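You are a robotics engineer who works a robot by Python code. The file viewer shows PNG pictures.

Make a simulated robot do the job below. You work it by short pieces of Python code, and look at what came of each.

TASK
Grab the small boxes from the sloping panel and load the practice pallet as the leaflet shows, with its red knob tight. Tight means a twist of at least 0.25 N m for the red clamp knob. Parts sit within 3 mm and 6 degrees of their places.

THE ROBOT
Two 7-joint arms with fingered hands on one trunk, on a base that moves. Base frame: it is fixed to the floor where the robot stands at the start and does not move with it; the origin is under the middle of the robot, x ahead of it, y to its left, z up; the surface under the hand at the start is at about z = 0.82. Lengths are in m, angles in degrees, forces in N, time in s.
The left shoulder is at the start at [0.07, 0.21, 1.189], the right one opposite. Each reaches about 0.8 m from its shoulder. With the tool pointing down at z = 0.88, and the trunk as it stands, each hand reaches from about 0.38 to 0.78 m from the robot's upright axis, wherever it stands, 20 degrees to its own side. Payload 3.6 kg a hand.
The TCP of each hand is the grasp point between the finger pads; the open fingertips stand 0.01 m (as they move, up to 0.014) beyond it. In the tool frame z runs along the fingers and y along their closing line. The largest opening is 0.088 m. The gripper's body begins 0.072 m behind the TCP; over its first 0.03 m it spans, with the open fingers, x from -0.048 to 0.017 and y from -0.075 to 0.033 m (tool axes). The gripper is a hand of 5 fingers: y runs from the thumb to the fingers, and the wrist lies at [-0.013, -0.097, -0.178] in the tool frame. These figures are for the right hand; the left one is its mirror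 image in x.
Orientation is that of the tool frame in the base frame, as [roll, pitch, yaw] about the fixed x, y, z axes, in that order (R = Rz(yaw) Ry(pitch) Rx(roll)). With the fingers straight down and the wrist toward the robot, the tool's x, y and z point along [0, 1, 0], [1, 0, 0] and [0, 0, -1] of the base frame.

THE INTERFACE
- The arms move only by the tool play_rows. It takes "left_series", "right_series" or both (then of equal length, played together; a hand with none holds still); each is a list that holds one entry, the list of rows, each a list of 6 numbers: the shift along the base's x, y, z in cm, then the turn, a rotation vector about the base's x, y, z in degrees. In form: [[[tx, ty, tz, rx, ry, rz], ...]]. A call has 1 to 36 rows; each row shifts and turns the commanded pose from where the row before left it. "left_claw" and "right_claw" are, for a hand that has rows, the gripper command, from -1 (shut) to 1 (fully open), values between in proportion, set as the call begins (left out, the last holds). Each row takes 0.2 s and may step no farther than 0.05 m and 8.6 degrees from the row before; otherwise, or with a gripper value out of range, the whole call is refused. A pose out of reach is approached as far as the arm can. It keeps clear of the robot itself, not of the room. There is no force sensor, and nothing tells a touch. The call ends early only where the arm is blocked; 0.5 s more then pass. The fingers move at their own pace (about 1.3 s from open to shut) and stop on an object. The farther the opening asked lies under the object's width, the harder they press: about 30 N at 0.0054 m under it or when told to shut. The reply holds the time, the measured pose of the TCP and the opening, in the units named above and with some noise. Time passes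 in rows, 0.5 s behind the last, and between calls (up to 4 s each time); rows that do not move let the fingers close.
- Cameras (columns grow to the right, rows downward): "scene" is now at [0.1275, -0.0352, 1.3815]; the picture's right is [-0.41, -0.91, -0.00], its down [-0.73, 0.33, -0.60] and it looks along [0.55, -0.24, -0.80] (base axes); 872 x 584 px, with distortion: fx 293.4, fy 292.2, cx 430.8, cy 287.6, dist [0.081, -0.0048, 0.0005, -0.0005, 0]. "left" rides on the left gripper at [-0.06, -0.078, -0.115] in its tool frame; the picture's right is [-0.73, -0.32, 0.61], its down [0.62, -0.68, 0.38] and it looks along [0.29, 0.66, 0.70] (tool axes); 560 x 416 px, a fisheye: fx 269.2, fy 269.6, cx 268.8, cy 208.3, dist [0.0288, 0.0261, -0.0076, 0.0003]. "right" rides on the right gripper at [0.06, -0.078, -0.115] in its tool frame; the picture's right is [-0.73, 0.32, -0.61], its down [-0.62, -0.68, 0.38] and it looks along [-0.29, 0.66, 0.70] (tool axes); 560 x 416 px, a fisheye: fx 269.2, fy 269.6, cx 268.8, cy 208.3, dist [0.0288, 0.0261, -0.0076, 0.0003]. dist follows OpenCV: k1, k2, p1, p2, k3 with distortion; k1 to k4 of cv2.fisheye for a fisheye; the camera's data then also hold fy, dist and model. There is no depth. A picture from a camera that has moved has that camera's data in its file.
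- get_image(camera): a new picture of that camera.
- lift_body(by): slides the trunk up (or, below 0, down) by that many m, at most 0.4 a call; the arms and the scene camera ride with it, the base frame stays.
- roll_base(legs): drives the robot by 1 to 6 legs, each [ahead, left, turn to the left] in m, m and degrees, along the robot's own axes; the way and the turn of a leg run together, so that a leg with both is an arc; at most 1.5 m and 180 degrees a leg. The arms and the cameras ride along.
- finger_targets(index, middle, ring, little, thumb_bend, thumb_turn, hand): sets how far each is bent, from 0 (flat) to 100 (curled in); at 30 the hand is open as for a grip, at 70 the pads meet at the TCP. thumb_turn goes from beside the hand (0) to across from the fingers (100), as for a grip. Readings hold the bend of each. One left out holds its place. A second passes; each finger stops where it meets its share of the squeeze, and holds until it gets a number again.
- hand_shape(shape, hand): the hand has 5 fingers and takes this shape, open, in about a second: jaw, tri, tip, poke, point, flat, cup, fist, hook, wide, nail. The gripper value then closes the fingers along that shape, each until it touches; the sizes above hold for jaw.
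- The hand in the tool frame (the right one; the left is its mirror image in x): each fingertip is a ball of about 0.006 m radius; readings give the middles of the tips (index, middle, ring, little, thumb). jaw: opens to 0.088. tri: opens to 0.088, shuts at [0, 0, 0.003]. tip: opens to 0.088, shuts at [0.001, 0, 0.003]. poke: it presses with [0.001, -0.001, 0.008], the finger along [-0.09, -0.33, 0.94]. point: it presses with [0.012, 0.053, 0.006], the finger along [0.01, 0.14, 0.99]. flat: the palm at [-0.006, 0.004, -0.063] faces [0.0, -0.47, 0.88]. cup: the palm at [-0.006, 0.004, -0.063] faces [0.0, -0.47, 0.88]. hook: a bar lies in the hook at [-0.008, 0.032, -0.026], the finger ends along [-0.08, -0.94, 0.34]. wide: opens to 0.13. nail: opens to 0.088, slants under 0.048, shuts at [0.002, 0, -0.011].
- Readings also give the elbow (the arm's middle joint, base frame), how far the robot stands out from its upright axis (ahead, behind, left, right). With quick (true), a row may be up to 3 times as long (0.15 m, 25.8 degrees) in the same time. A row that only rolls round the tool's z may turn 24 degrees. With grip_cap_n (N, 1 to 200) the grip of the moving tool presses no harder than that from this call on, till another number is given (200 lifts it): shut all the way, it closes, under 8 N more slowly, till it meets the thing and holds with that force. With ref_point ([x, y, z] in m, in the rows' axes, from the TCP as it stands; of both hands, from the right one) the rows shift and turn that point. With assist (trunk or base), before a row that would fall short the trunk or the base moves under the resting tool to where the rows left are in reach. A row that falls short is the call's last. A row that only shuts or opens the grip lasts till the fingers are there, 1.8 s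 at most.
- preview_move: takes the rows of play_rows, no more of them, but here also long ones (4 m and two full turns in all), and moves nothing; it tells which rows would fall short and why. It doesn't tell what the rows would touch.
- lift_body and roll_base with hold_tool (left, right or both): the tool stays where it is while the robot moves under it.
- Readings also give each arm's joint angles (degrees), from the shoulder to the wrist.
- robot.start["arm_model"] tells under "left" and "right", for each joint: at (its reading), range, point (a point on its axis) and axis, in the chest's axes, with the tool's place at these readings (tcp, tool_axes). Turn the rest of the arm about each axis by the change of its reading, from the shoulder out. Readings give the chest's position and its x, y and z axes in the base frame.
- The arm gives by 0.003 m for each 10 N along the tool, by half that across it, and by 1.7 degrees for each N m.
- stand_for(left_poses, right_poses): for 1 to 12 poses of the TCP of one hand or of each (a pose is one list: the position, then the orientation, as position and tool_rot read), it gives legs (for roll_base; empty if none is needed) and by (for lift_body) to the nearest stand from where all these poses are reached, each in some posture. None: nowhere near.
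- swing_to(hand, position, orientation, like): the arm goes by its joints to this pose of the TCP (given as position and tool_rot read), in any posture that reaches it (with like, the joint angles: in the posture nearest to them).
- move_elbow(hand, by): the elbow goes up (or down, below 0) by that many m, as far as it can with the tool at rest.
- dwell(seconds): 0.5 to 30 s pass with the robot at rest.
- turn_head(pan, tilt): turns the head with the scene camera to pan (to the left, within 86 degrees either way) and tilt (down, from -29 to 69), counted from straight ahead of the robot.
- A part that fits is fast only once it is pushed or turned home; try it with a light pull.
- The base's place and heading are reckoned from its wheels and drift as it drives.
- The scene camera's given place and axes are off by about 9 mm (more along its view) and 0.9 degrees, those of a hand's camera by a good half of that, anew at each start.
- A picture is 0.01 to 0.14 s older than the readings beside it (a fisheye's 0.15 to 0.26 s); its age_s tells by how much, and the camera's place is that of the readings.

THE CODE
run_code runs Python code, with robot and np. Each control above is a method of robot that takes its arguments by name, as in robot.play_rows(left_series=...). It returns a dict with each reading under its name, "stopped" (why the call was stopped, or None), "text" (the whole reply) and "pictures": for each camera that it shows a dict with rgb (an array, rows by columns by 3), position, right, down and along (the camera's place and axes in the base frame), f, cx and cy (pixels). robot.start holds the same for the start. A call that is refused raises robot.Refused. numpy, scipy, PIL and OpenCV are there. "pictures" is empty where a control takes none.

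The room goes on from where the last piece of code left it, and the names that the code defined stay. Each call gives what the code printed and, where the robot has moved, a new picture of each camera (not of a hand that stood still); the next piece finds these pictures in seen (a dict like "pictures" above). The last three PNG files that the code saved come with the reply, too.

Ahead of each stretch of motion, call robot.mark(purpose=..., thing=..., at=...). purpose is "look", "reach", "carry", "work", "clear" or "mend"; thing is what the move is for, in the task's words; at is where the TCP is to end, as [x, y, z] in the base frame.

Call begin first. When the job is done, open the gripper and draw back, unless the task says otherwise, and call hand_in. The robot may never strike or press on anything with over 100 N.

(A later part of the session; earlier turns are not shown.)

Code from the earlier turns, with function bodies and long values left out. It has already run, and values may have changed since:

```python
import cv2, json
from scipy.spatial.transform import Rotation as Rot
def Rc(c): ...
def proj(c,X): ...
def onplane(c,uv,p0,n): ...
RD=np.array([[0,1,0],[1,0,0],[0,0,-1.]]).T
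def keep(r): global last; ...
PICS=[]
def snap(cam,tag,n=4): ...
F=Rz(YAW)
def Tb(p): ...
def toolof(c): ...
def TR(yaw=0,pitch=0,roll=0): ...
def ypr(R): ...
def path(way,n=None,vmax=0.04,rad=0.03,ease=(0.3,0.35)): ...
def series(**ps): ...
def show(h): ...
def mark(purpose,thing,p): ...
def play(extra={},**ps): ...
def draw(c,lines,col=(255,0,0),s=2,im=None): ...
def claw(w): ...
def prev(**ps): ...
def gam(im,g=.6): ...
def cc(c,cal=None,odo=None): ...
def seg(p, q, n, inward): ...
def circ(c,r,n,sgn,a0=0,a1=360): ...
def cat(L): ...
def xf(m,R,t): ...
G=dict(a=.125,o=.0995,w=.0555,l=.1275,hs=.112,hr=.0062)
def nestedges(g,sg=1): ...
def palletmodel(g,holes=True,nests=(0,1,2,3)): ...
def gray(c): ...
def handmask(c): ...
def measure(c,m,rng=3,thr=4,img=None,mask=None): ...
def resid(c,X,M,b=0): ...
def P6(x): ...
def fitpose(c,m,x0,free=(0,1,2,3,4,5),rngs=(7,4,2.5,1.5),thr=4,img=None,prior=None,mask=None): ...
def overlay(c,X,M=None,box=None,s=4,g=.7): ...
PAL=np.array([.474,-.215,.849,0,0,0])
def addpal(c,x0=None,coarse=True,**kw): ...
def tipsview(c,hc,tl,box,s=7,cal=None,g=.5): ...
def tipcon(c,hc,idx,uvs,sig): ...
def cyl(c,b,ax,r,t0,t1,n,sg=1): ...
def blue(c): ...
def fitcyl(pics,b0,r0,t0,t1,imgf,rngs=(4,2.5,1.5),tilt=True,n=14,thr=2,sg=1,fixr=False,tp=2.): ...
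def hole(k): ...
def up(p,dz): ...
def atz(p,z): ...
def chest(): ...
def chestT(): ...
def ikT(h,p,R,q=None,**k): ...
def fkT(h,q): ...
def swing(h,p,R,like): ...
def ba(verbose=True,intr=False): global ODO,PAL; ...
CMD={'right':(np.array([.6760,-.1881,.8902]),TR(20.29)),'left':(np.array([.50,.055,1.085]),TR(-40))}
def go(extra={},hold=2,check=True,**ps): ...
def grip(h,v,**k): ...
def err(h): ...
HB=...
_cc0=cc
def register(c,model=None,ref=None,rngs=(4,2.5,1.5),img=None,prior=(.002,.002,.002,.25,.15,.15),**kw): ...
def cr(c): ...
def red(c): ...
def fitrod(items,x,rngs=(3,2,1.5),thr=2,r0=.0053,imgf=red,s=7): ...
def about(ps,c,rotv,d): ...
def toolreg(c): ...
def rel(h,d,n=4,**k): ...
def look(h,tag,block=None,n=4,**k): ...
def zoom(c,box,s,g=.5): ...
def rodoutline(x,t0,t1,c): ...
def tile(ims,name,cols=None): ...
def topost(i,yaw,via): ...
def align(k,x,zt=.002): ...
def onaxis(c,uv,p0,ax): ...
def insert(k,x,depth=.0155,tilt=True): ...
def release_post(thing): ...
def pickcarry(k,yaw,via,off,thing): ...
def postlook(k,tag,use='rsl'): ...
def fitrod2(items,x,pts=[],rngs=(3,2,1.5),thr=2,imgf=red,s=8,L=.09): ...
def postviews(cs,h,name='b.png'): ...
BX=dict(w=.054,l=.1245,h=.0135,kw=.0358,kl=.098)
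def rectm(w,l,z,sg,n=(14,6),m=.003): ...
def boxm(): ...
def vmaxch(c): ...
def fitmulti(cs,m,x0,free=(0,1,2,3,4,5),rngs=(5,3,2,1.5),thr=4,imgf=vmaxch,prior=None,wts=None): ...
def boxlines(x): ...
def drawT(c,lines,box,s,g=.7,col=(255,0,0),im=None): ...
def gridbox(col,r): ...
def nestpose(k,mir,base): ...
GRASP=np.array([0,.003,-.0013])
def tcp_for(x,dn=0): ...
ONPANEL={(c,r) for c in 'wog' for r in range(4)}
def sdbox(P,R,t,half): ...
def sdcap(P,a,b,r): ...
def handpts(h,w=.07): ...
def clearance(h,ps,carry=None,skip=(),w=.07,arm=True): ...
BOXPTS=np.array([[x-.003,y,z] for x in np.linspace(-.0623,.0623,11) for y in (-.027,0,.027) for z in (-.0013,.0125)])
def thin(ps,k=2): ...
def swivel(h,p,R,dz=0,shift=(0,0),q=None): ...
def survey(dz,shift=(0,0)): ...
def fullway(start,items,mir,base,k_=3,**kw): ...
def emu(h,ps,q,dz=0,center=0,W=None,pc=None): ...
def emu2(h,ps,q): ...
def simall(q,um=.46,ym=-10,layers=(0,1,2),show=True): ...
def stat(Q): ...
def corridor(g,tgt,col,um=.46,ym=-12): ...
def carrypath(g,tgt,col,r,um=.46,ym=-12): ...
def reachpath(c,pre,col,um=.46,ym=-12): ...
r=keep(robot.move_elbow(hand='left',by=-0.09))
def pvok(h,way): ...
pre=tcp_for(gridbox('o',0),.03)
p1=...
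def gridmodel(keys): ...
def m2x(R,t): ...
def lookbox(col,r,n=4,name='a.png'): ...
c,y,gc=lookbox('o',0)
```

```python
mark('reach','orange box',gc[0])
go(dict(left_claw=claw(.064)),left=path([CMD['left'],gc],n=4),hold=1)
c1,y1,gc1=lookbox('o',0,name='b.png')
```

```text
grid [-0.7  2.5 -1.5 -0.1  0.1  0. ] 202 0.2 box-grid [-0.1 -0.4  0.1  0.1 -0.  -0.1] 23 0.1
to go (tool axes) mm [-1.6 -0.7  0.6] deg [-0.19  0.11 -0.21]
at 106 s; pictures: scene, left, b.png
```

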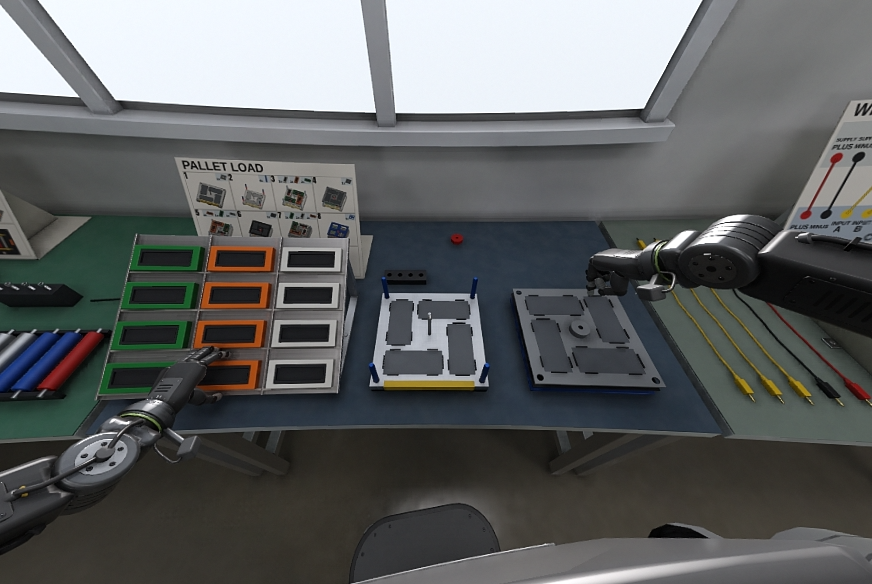

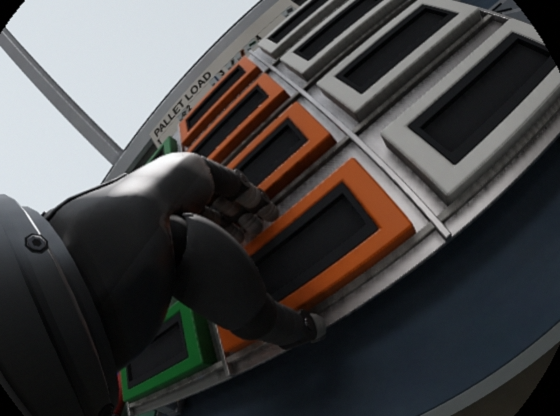

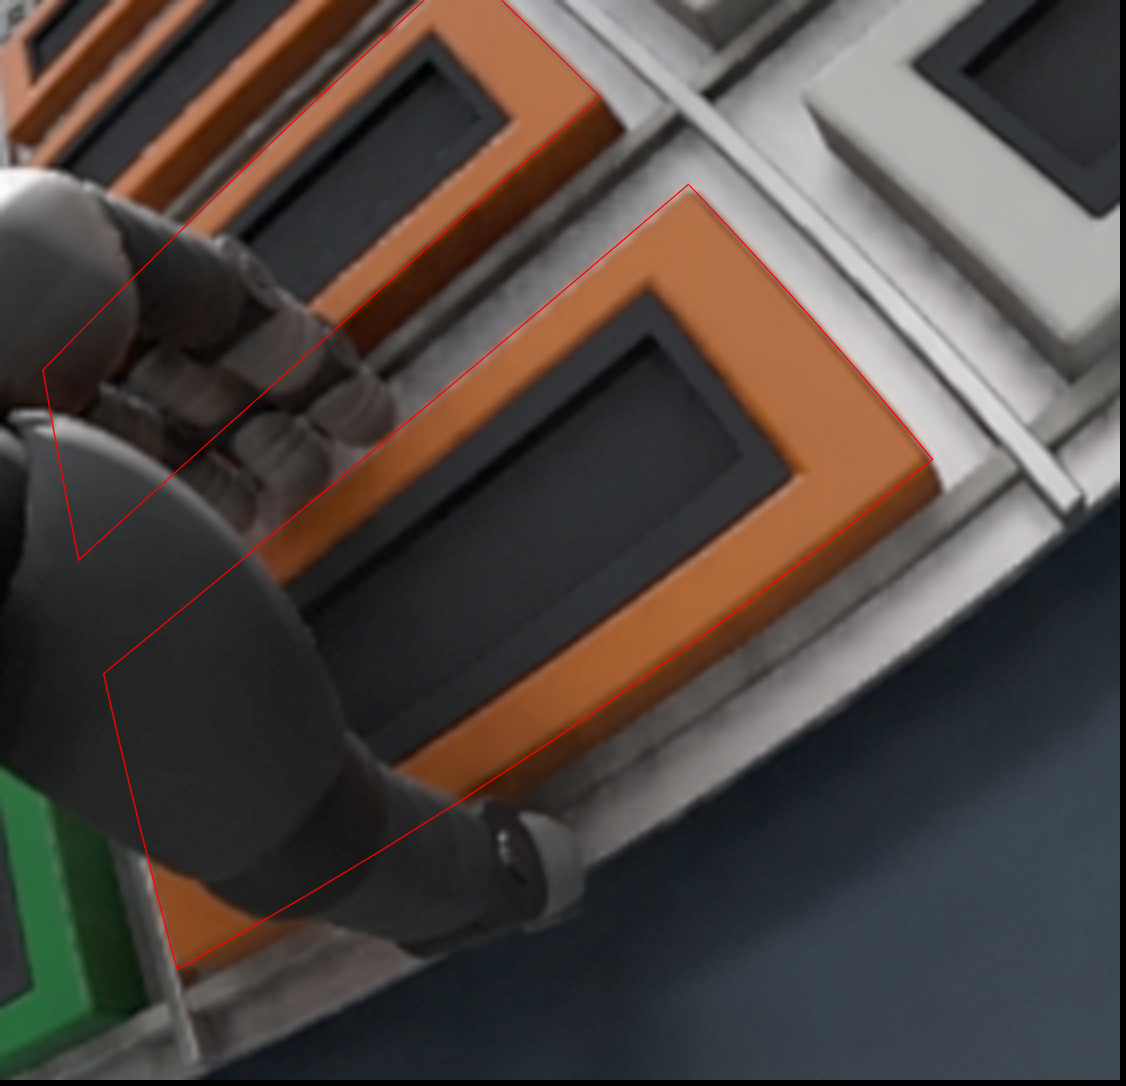

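```python
c=CMD['left']; c1=(c[0]+c[1]@np.array([0,-.0005,.0006]),c[1])
go(dict(left_claw=claw(.0495)),left=[c,c1,c1,c1],hold=1); print(last['left_width'],last['left_fingertips'])
def inhand(c,x0=None,rngs=(6,4,2.5,1.5),show=None):
    """pose of the held box's top face in the tool frame, from this picture"""
    d=_cc0(c); p,R=toolof(c); p=Tb(p); R=F.T@R
    Rb,tb=(RD.T,-RD.T@GRASP) if x0 is None else x0
    if 'reg' in c: k=dict(c); k.pop('reg')
    else: k=c
    k=dict(k); k['block']=HB['left']
    # work in a frame in which the box is nearly level
    Rw=R@Rb; tw=p+R@tb; Rcam=Rc(d)@Rw; d2=dict(d); d2.update(position=Rw.T@(d['position']-tw),right=Rcam[0],down=Rcam[1],along=Rcam[2]); k['reg']=d2
    x,Ms,mad,sd=fitmulti([k],rectm(BX['kw'],BX['kl'],0,1,n=(30,12)),np.zeros(6),rngs=rngs,prior=[.003,.004,.002,3,3,3])
    Rx_,tx=P6(x); out=(Rb@Rx_,tb+Rb@tx); e=m2x(RD@out[0],RD@out[1]+GRASP)
    print('in hand (box axes) mm/deg',(e*[1e3,1e3,1e3,1,1,1]).round(2),'sd',(sd*[1e3,1e3,1e3,1,1,1]).round(2),int(Ms[0]['ok'].sum()),round(mad,2))
    if show: tile([drawT(k,boxlines(x),(180,110,460,380),4)],show)
    return out
c2=snap('left','grip o0'); H=inhand(c2,show='a.png')
```

```text
0.0512 [[-0.0054, 0.0317, 0.0035], [0.0094, 0.0312, 0.0037], [0.0228, 0.0323, -0.0002], [0.0351, 0.0269, -0.0116], [-0.0003, -0.0316, 0.0031]]
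in hand (box axes) mm/deg [-0.91 -1.83  0.12 -0.02 -1.58 -0.81] sd [0.37 0.04 0.61 0.1  0.52 0.18] 49 0.1
at 108 s; pictures: scene, left, a.png
```

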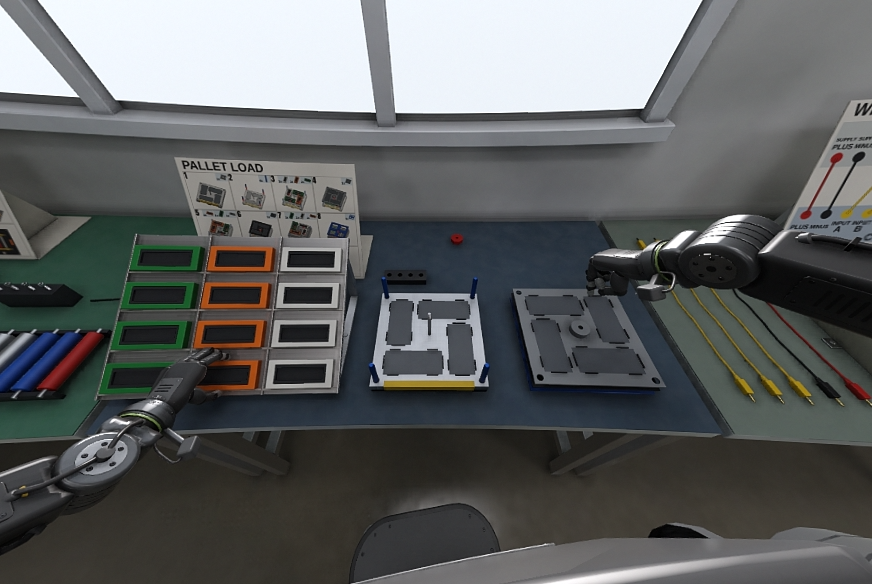

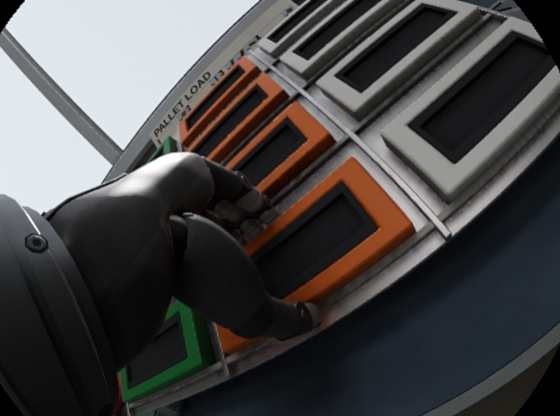

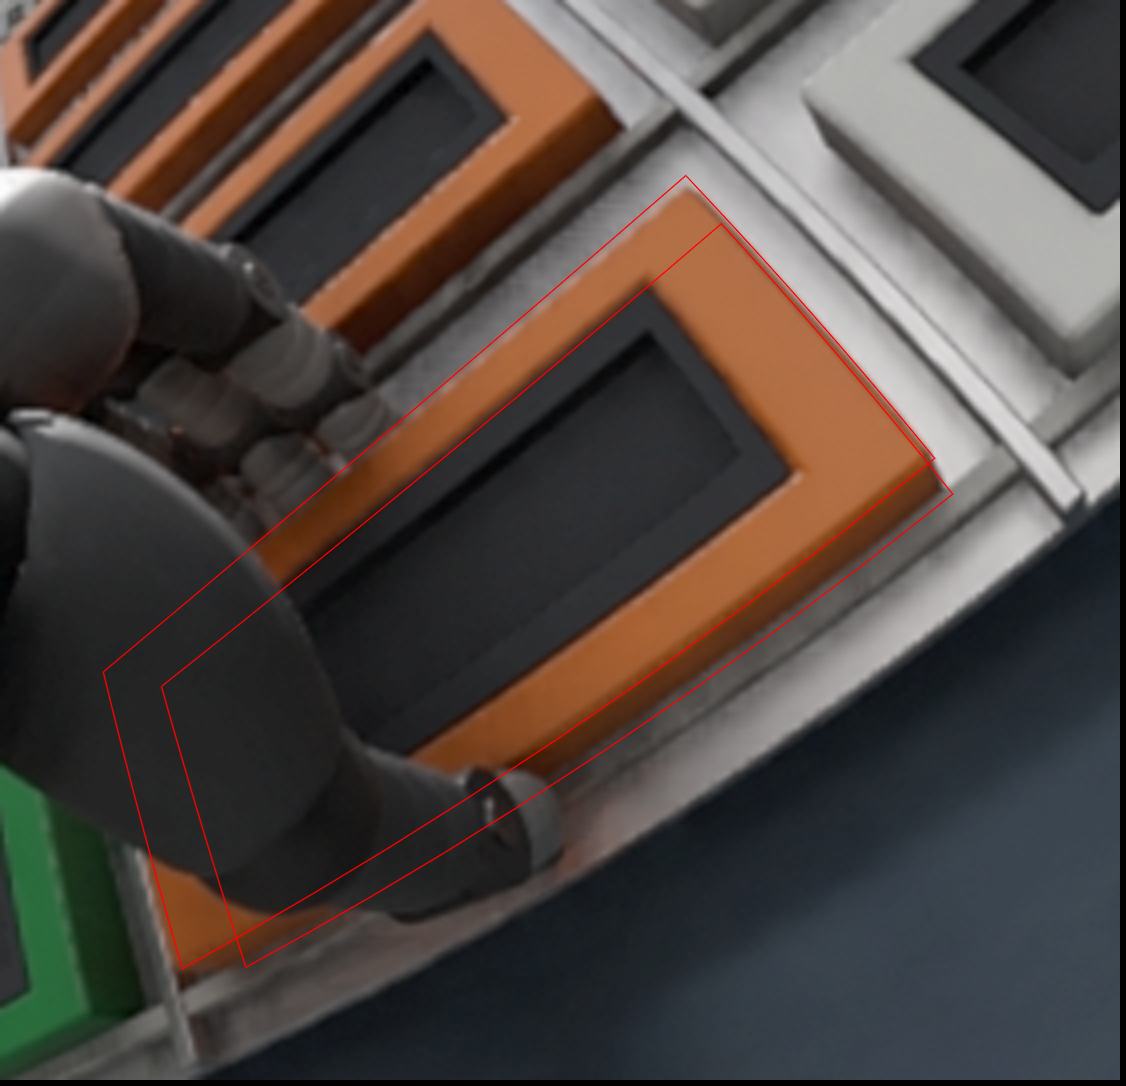

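```python
for cpic,yy in ((PICS[c2['id']-2],y),(PICS[c2['id']-1],y1)):
    d=_cc0(cpic); R,t=P6(yy); out=[]
    for nm,w,l,sg in (('black',BX['kw'],BX['kl'],1),('outer',BX['w'],BX['l'],0)):
        for side,m in (('far',seg([w/2,-l/2+.003,0],[w/2,0,0],12,[1,0,0])),('near',seg([-w/2,-l/2+.003,0],[-w/2,0,0],12,[-1,0,0])),('end',seg([-w/2+.003,-l/2,0],[w/2-.003,-l/2,0],12,[0,-1,0]))):
            img=vmaxch(cpic) if sg else -(cpic['rgb'][...,0].astype(np.float32)-cpic['rgb'][...,2])
            M=measure(d,xf(m,R,t),2.5,3,img); X=(m[0]@R.T+t)[M['ok']]
            P=onplane(d,M['m'][M['ok']],t,R[:,2]); e=(P-X)@(R@m[2][0]); out.append(f'{nm}-{side} {np.median(e)*1e3:.2f}')
    print(out)
ONPANEL.discard(('o',0))
g=CMD['left']; OFFL=np.array([0,-.002,-.002])
tg=tcp_for(nestpose('R',False,PAL),.010); tg=(tg[0]-OFFL,tg[1])
ps=carrypath(g,tg,'o',0,.48,-5); clearance('left',ps[2:],BOXPTS,w=.054)
mark('carry','orange box to the right nest',tg[0]); go(left=ps); err('left'); print(last['left_fingertips'])
```

```text
['black-far 0.51', 'black-near 0.38', 'black-end 0.33', 'outer-far -0.35', 'outer-near 0.20', 'outer-end 0.06']
['black-far 0.46', 'black-near 0.24', 'black-end 0.25', 'outer-far -0.24', 'outer-near 0.08', 'outer-end 0.05']
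  clear mm: load-boxes 10@9, load-postFR 15@20, load-panel 16@0, hand-boxes 18@8, hand-panel 20@0, hand-stud 21@22, load-stud 29@17 n 23
left at [ 0.4451 -0.2815  0.8725] [-89.9  -0.3   0.1] meas-cmd mm [-0.1  0.1 -2.4] deg [-0.31 -0.1   0.3 ] w 0.0501 q [63, 7, -91, 70, 91, -47, -44] t 114.8
[[-0.0047, 0.0304, 0.0033], [0.0092, 0.0313, 0.0029], [0.023, 0.0319, -0.0002], [0.0351, 0.0269, -0.0116], [0.0005, -0.0323, 0.0021]]
at 115 s; pictures: scene, left
```

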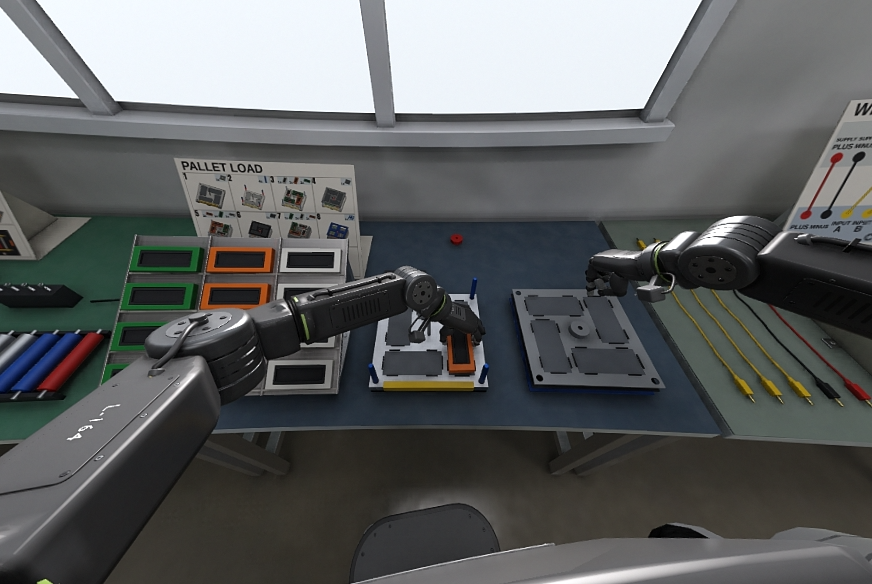

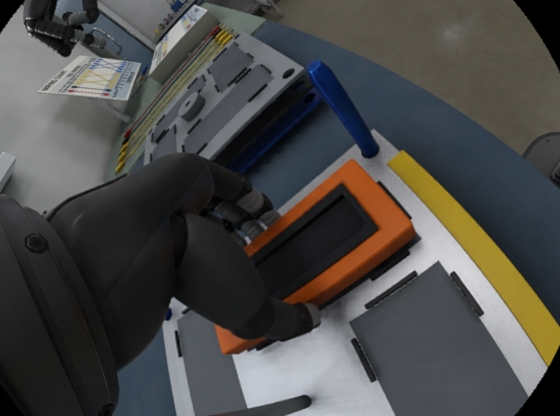

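```python
BX['kw']=.0365; BX['kl']=.0985
PLACED=[]
def hullpoly(d,X,pad=3):
    uv=proj(d,X); c=uv.mean(0); v=uv-c; uv=uv+v/np.linalg.norm(v,axis=1)[:,None]*pad
    return cv2.convexHull(np.clip(uv,-2000,2000).astype(np.float32))[:,0].astype(int).tolist()
def boxpts(x):
    L=boxlines(x); return np.vstack([np.linspace(a,b,5) for l in L for a,b in zip(l[:-1],l[1:])])
def armblock(d,h,w=.06):
    S=handpts(h,w); p,R=CMD[h]; P=p+S[:,:3]@R.T; r=S[:,3]; Ps=fkT(h,last[h+'_joint angles'])[2]
    P=np.vstack([P,np.linspace(Ps[5],Ps[3],12)]); r=np.r_[r,np.linspace(.04,.06,12)]; out=[]
    for a,b in zip(P,r):
        D=np.linalg.norm(a-d['position'])
        if (a-d['position'])@d['along']<.3*D: continue
        uv=proj(d,a)[0]; rad=d['f']*(b+.003)/D*(1.25 if d['cam']=='scene' else 1.1); t=np.linspace(0,6.28,12,endpoint=False)
        out.append(np.clip(uv+rad*np.c_[np.cos(t),np.sin(t)],-2000,2000).astype(int).tolist())
    return out
def autoblock(c,boxes=(),arm='left'):
    d=_cc0(c); base=list(HB.get(c['cam'],[]))+(armblock(d,arm) if arm and arm!=c['cam'] else [])
    for k in ('FL','FR','BL','BR'): base.append(hullpoly(d,np.vstack([circ(up(hole(k),z),.006,8,1)[0] for z in (0,.04,.075)])))
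    base.append(hullpoly(d,np.vstack([circ(up(PAL[:3],z),.0045,8,1)[0] for z in (0,.04,.088)])))
    c['block0']=base; c['block']=base+[hullpoly(d,boxpts(x)) for x in boxes]
def looknest(k,mir,base,model,tag,use=('left','right','scene'),H=None,name='a.png'):
    tgt=nestpose(k,mir,base); p,R=CMD['left']; p=p+OFFL; Rb,tb=(RD.T,-RD.T@GRASP) if H is None else H; x0=m2x(R@Rb,p+R@tb); cs=[]
    for cam in use:
        c=snap(cam,tag,4); c['cmd']=CMD['left']; autoblock(c,PLACED+[x0]); register(c,model=model,ref=base,rngs=(6,4,2.5,1.5)); c['block']=c['block0']; cs.append(c)
    pt,Rt=toolreg(cs[0]); x0=m2x(Rt@Rb,pt+Rt@tb); m=rectm(BX['kw'],BX['kl'],0,1,n=(30,12))
    xl,Ms,mad,sd=fitmulti(cs[:1],m,x0,rngs=(6,4,2.5,1.5),prior=[.002,.002,.001,2,2,2])
    x,Ms,mad,sd=fitmulti(cs,m,xl,rngs=(2.5,1.5),prior=[.003,.003,.002,3,3,3])
    f=np.array([1e3,1e3,1e3,1,1,1]); print('tool reg-cmd',((pt-CMD['left'][0])*1e3).round(1),'in hand',(m2x(RD@Rt.T@P6(x)[0],RD@Rt.T@(x[:3]-pt)+GRASP)*f).round(1))
    print('box-nest left only',((xl-tgt)*f).round(1),'all',((x-tgt)*f).round(2),'sd',(sd*f).round(2),[int(M['ok'].sum()) for M in Ms],round(mad,2))
    ims=[]
    for c in cs:
        uv=proj(cr(c),boxpts(x)); Hh,W=c['rgb'].shape[:2]; box=(int(max(0,uv[:,0].min()-12)),int(max(0,uv[:,1].min()-12)),int(min(W,uv[:,0].max()+12)),int(min(Hh,uv[:,1].max()+12)))
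        if box[2]-box[0]<10 or box[3]-box[1]<10: continue
        s=max(2,int(620/max(box[2]-box[0],box[3]-box[1])+.5)); im=drawT(c,boxlines(x)[:1],box,s); ims.append(drawT(c,boxlines(tgt)[1:],box,s,col=(0,255,0),im=im))
    tile(ims,name); return x,tgt,cs
x,tgt,cs=looknest('R',False,PAL,palletmodel(G),'nest R1')
```

```text
reg 83 left [-0.91  0.59 -1.77 -0.02 -0.    0.03] 56 0.15
reg 84 right [-0.54 -0.55 -1.02  0.11 -0.12 -0.01] 94 0.1
reg 85 scene [-0.05  0.17  0.61  0.04  0.03  0.03] 46 0.09
tool reg-cmd [ 0.9 -0.5 -0.6] in hand [-1.1 -1.3 -0.8  0.9 -0.6  0.8]
box-nest left only [-0.3  2.9 11.1  1.3  0.2  1. ] all [-0.43  2.58 10.55  1.22 -0.93  0.91] sd [0.02 0.02 0.04 0.04 0.12 0.07] [49, 42, 58] 0.1
at 115 s; pictures: a.png
```

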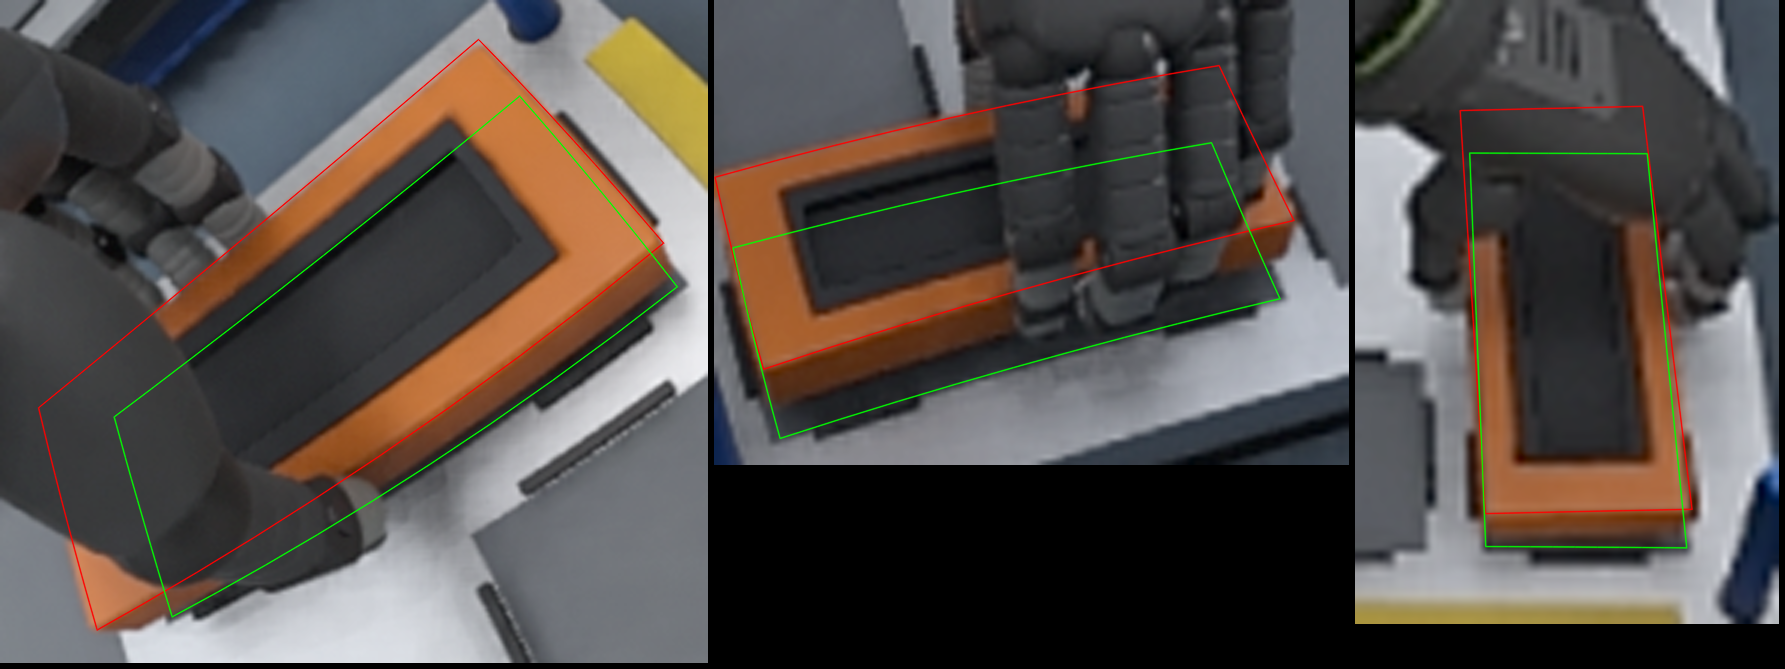

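```python
def boxmove(x,tgt,dz):
    R1_,t1=P6(x); R2_,t2=P6(tgt); Q=R2_@R1_.T; p,R=CMD['left']; p=p+OFFL
    return (Q@(p-t1)+up(t2,dz)-OFFL,Q@R)
tg=boxmove(x,tgt,.004); mark('carry','orange box into the right nest',up(tg[0],-.004))
go(left=path([CMD['left'],tg],n=3))
x,tgt,cs=looknest('R',False,PAL,palletmodel(G),'nest R1b')
```

```text
reg 86 left [ 0.02 -0.09  0.52  0.    0.02  0.03] 51 0.12
reg 87 right [-0.39 -0.63 -1.24  0.18 -0.1   0.03] 83 0.08
reg 88 scene [-0.02  0.15  0.4   0.05  0.06  0.02] 44 0.13
tool reg-cmd [ 0.6 -0.2 -0.5] in hand [-0.8 -1.4 -0.8  1.1 -1.3  1.3]
box-nest left only [-0.2  0.4  4.8  0.2  0.6 -0.1] all [-0.37  0.08  4.17  0.4  -0.6   0.26] sd [0.02 0.02 0.03 0.03 0.1  0.06] [49, 47, 58] 0.08
at 116 s; pictures: scene, left, a.png
```

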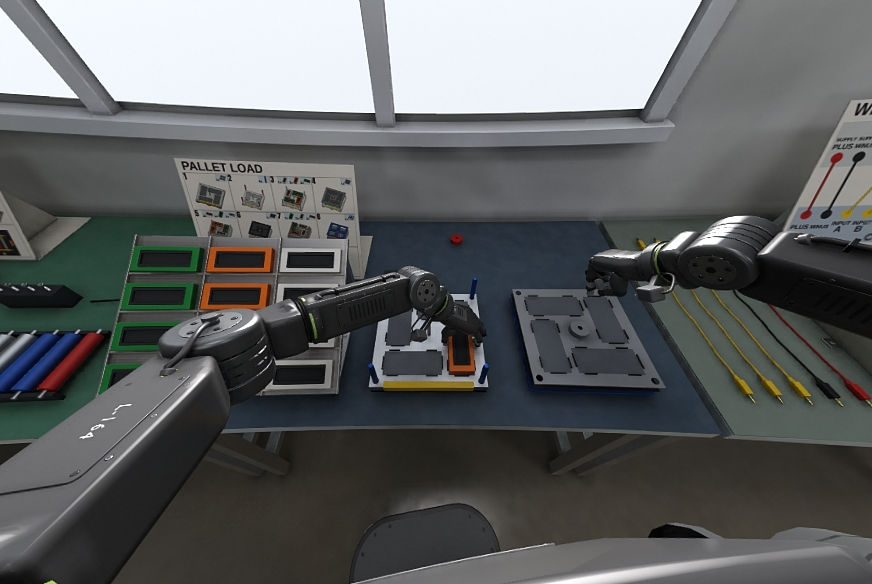

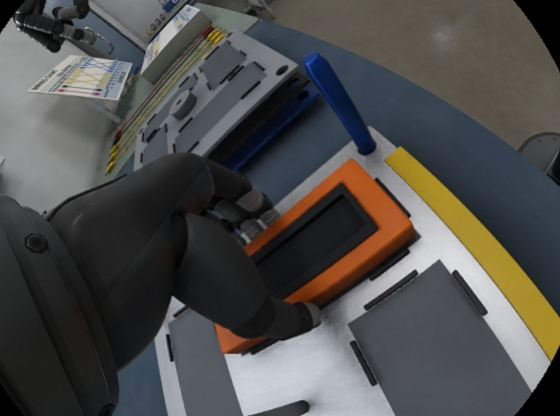

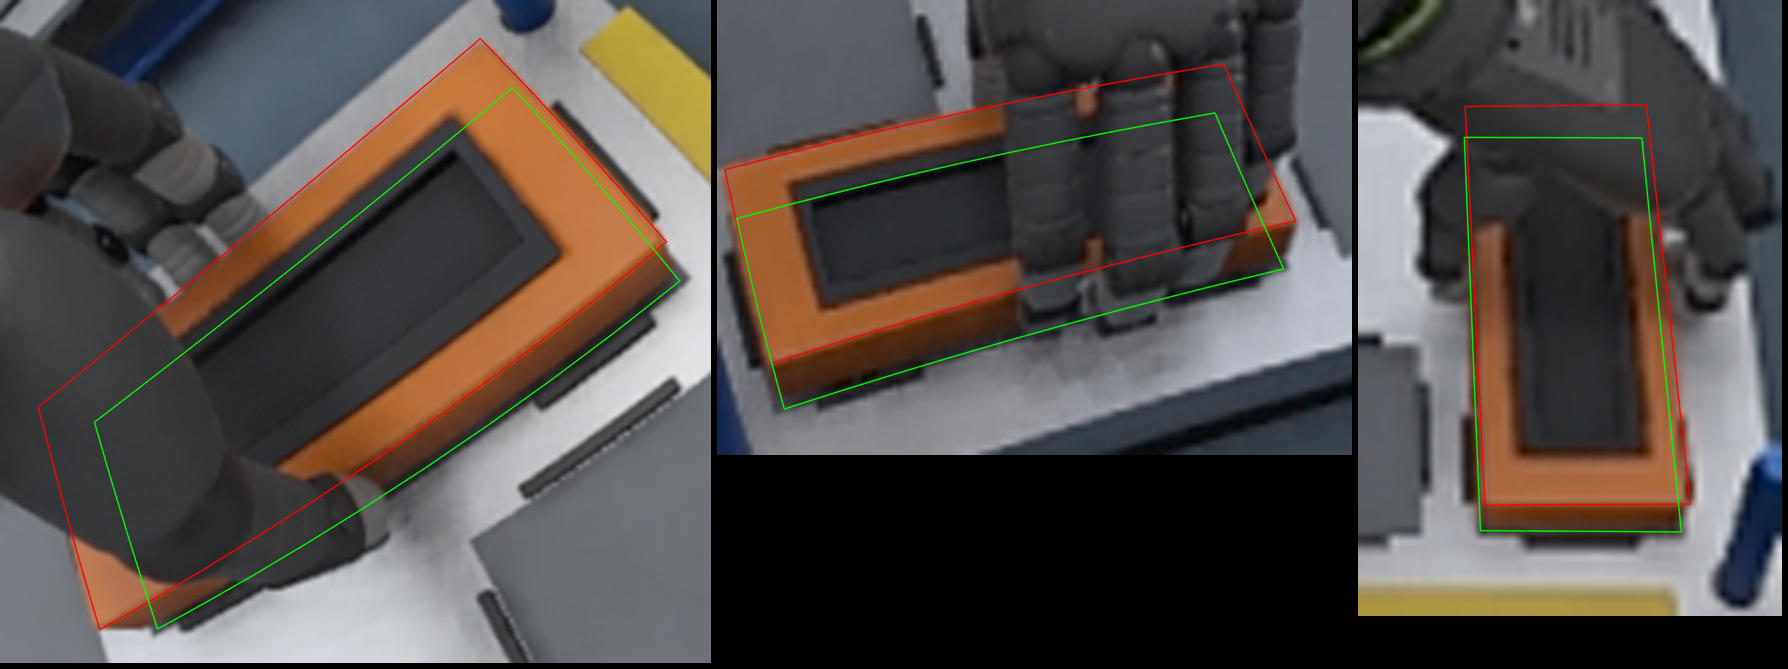

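```python
tg=boxmove(x,tgt,-.0007); go(left=path([CMD['left'],tg],n=3),hold=1)
x,tgt,cs=looknest('R',False,PAL,palletmodel(G),'nest R1c')
```

```text
reg 89 left [ 0.73  0.43 -1.8  -0.09 -0.    0.02] 57 0.19
reg 90 right [-0.4  -0.57 -1.21  0.17 -0.09  0.03] 84 0.08
reg 91 scene [-0.25  0.09  0.52 -0.    0.03  0.05] 44 0.1
tool reg-cmd [ 1.2 -0.6  0.8] in hand [-0.9 -1.6  0.7  1.3 -2.3  2.3]
box-nest left only [ 0.5 -0.8  1.4 -0.4 -0.7  0.4] all [ 0.29 -0.41  2.03  0.04 -1.15  1.14] sd [0.02 0.02 0.04 0.04 0.13 0.07] [49, 47, 58] 0.1
at 118 s; pictures: scene, left, a.png
```

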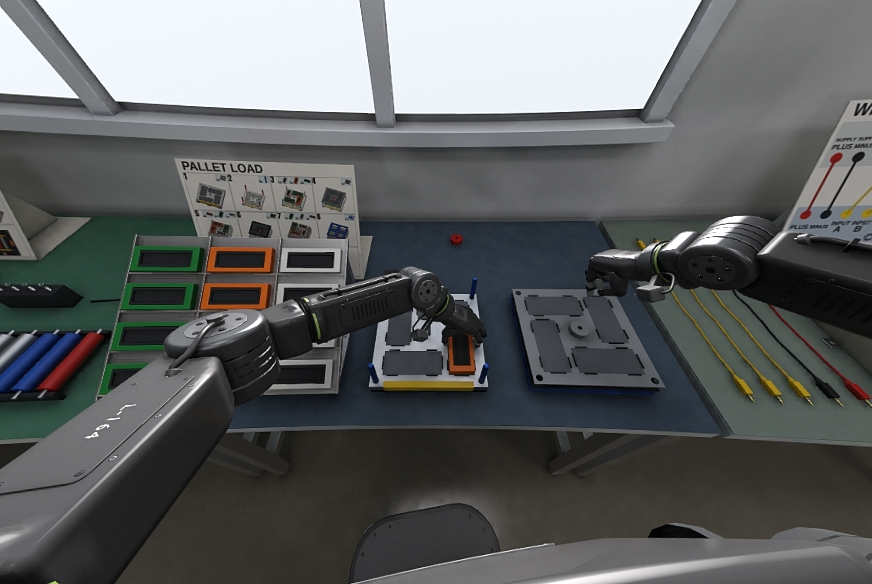

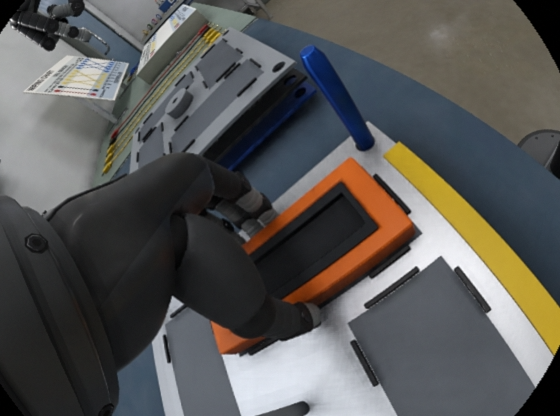

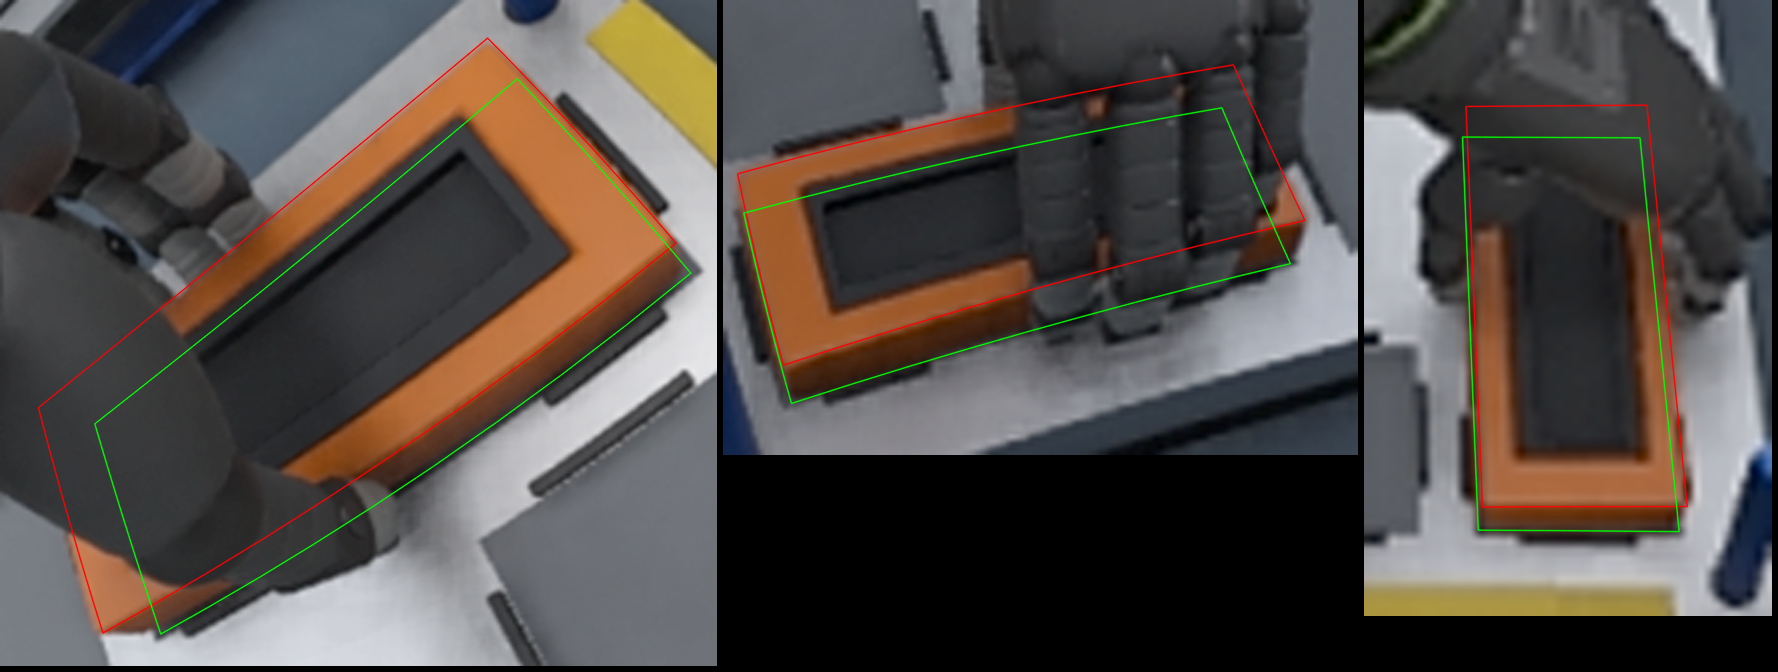

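```python
cR=cs[1]; print(last['left_fingertips'])
tile([zoom(PICS[87],(0,85,130,175),7,.55),zoom(cR,(0,85,130,175),7,.55),zoom(PICS[86],(200,150,440,370),4,.55),zoom(cs[0],(200,150,440,370),4,.55)],'a.png',2)
```

```text
[[-0.0047, 0.0304, 0.0033], [0.0092, 0.0313, 0.0029], [0.0243, 0.032, -0.0007], [0.0351, 0.0269, -0.0116], [0.0006, -0.0325, 0.0033]]
at 118 s; pictures: a.png
```

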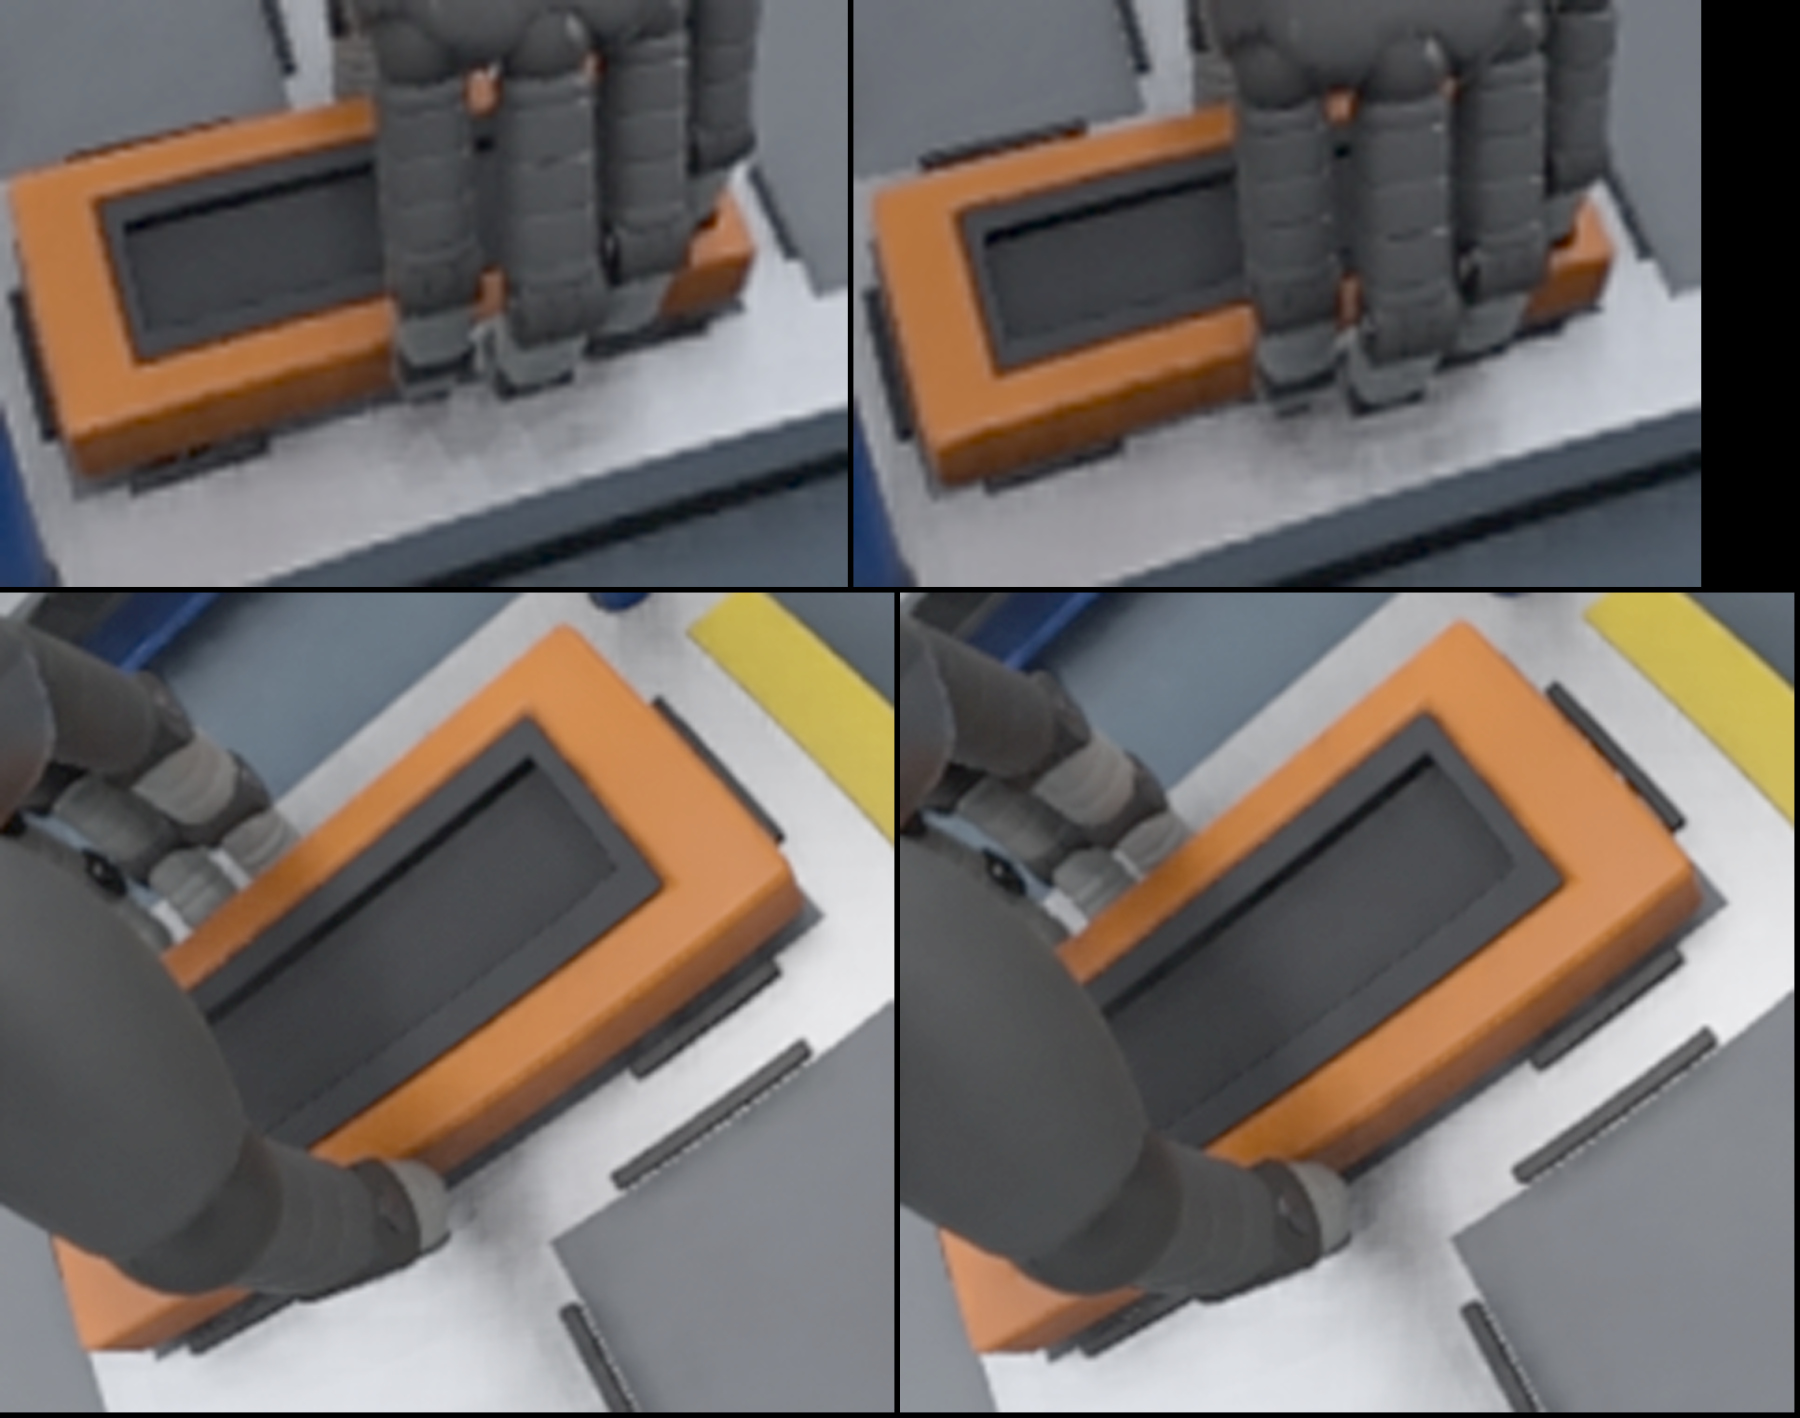

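```python
def padlines(tgt,z=0):
    R,t=P6(tgt); w,l=G['w']/2,G['l']/2; return [np.array([[w,l,z],[w,-l,z],[-w,-l,z],[-w,l,z],[w,l,z]])@R.T+t-[0,0,BX['h']]]
ims=[]
for c,box,s in ((cs[0],(330,140,440,300),7),(cs[0],(205,290,340,370),6),(cs[1],(0,85,130,175),8)):
    im=drawT(c,boxlines(x),box,s,.55); ims.append(drawT(c,padlines(tgt),box,s,col=(0,255,0),im=im))
tile(ims[:2],'a.png'); tile(ims[2:],'b.png')
```

```text
at 118 s; pictures: a.png, b.png
```

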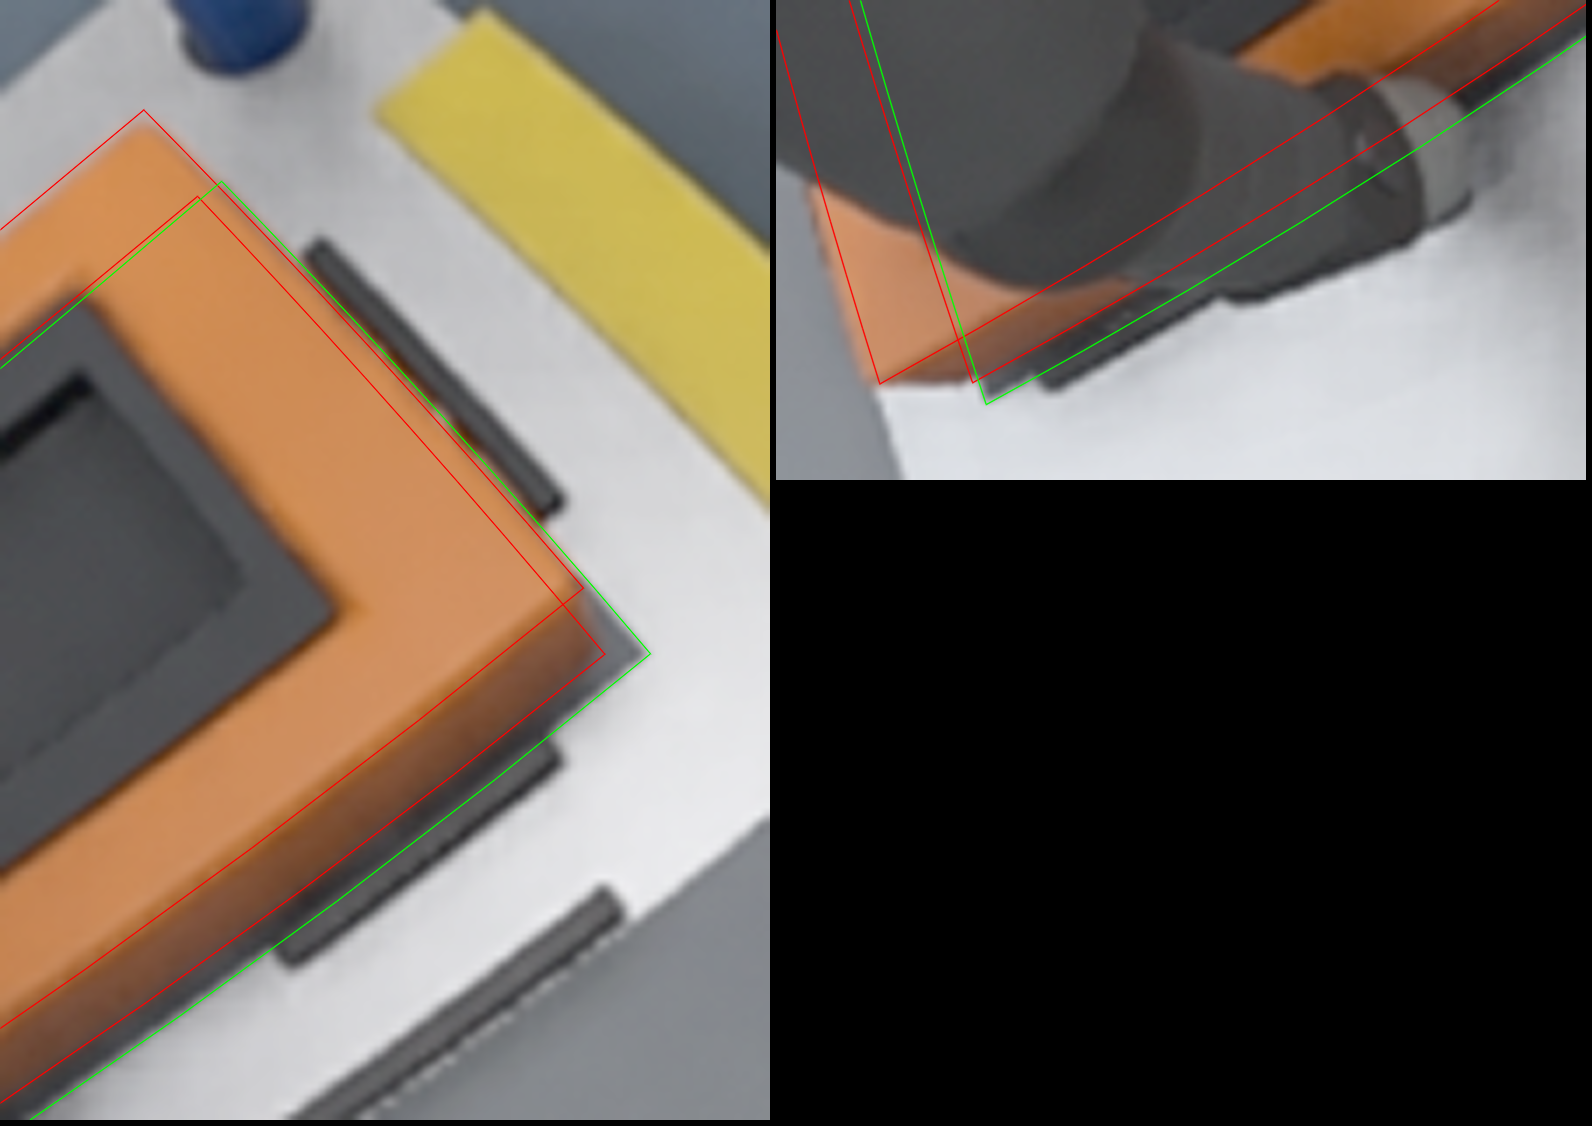

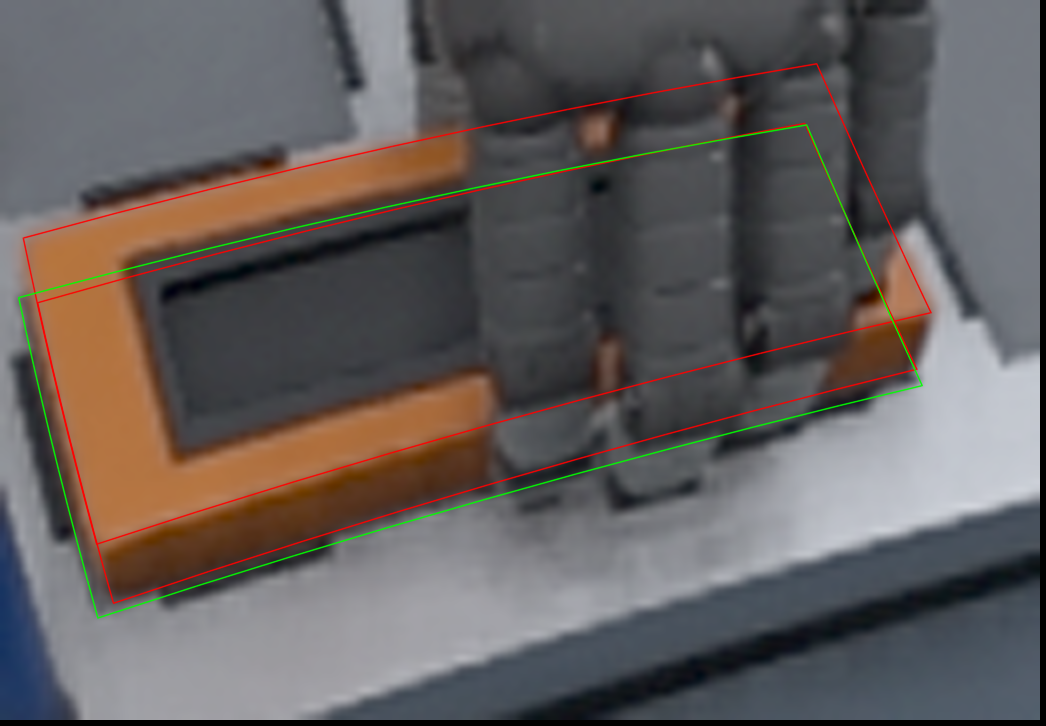

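```python
rel('left',[-.0014,.0010,0],n=3,hold=2)
x,tgt,cs=looknest('R',False,PAL,palletmodel(G),'nest R1d')
```

```text
reg 92 left [-0.47 -0.62 -0.68 -0.1   0.01  0.03] 51 0.13
reg 93 right [-0.4  -0.52 -1.31  0.17 -0.12  0.04] 86 0.07
reg 94 scene [0.05 0.15 0.41 0.04 0.04 0.05] 45 0.12
tool reg-cmd [ 0.7 -1.4 -0.3] in hand [-0.9 -1.5  0.5  1.4 -2.5  1.1]
box-nest left only [-1.3 -0.4  0.3 -0.2 -0.6 -0.7] all [-1.42 -0.12  0.75  0.12 -1.23 -0.01] sd [0.02 0.02 0.03 0.03 0.11 0.06] [49, 48, 57] 0.09
at 119 s; pictures: scene, a.png
```

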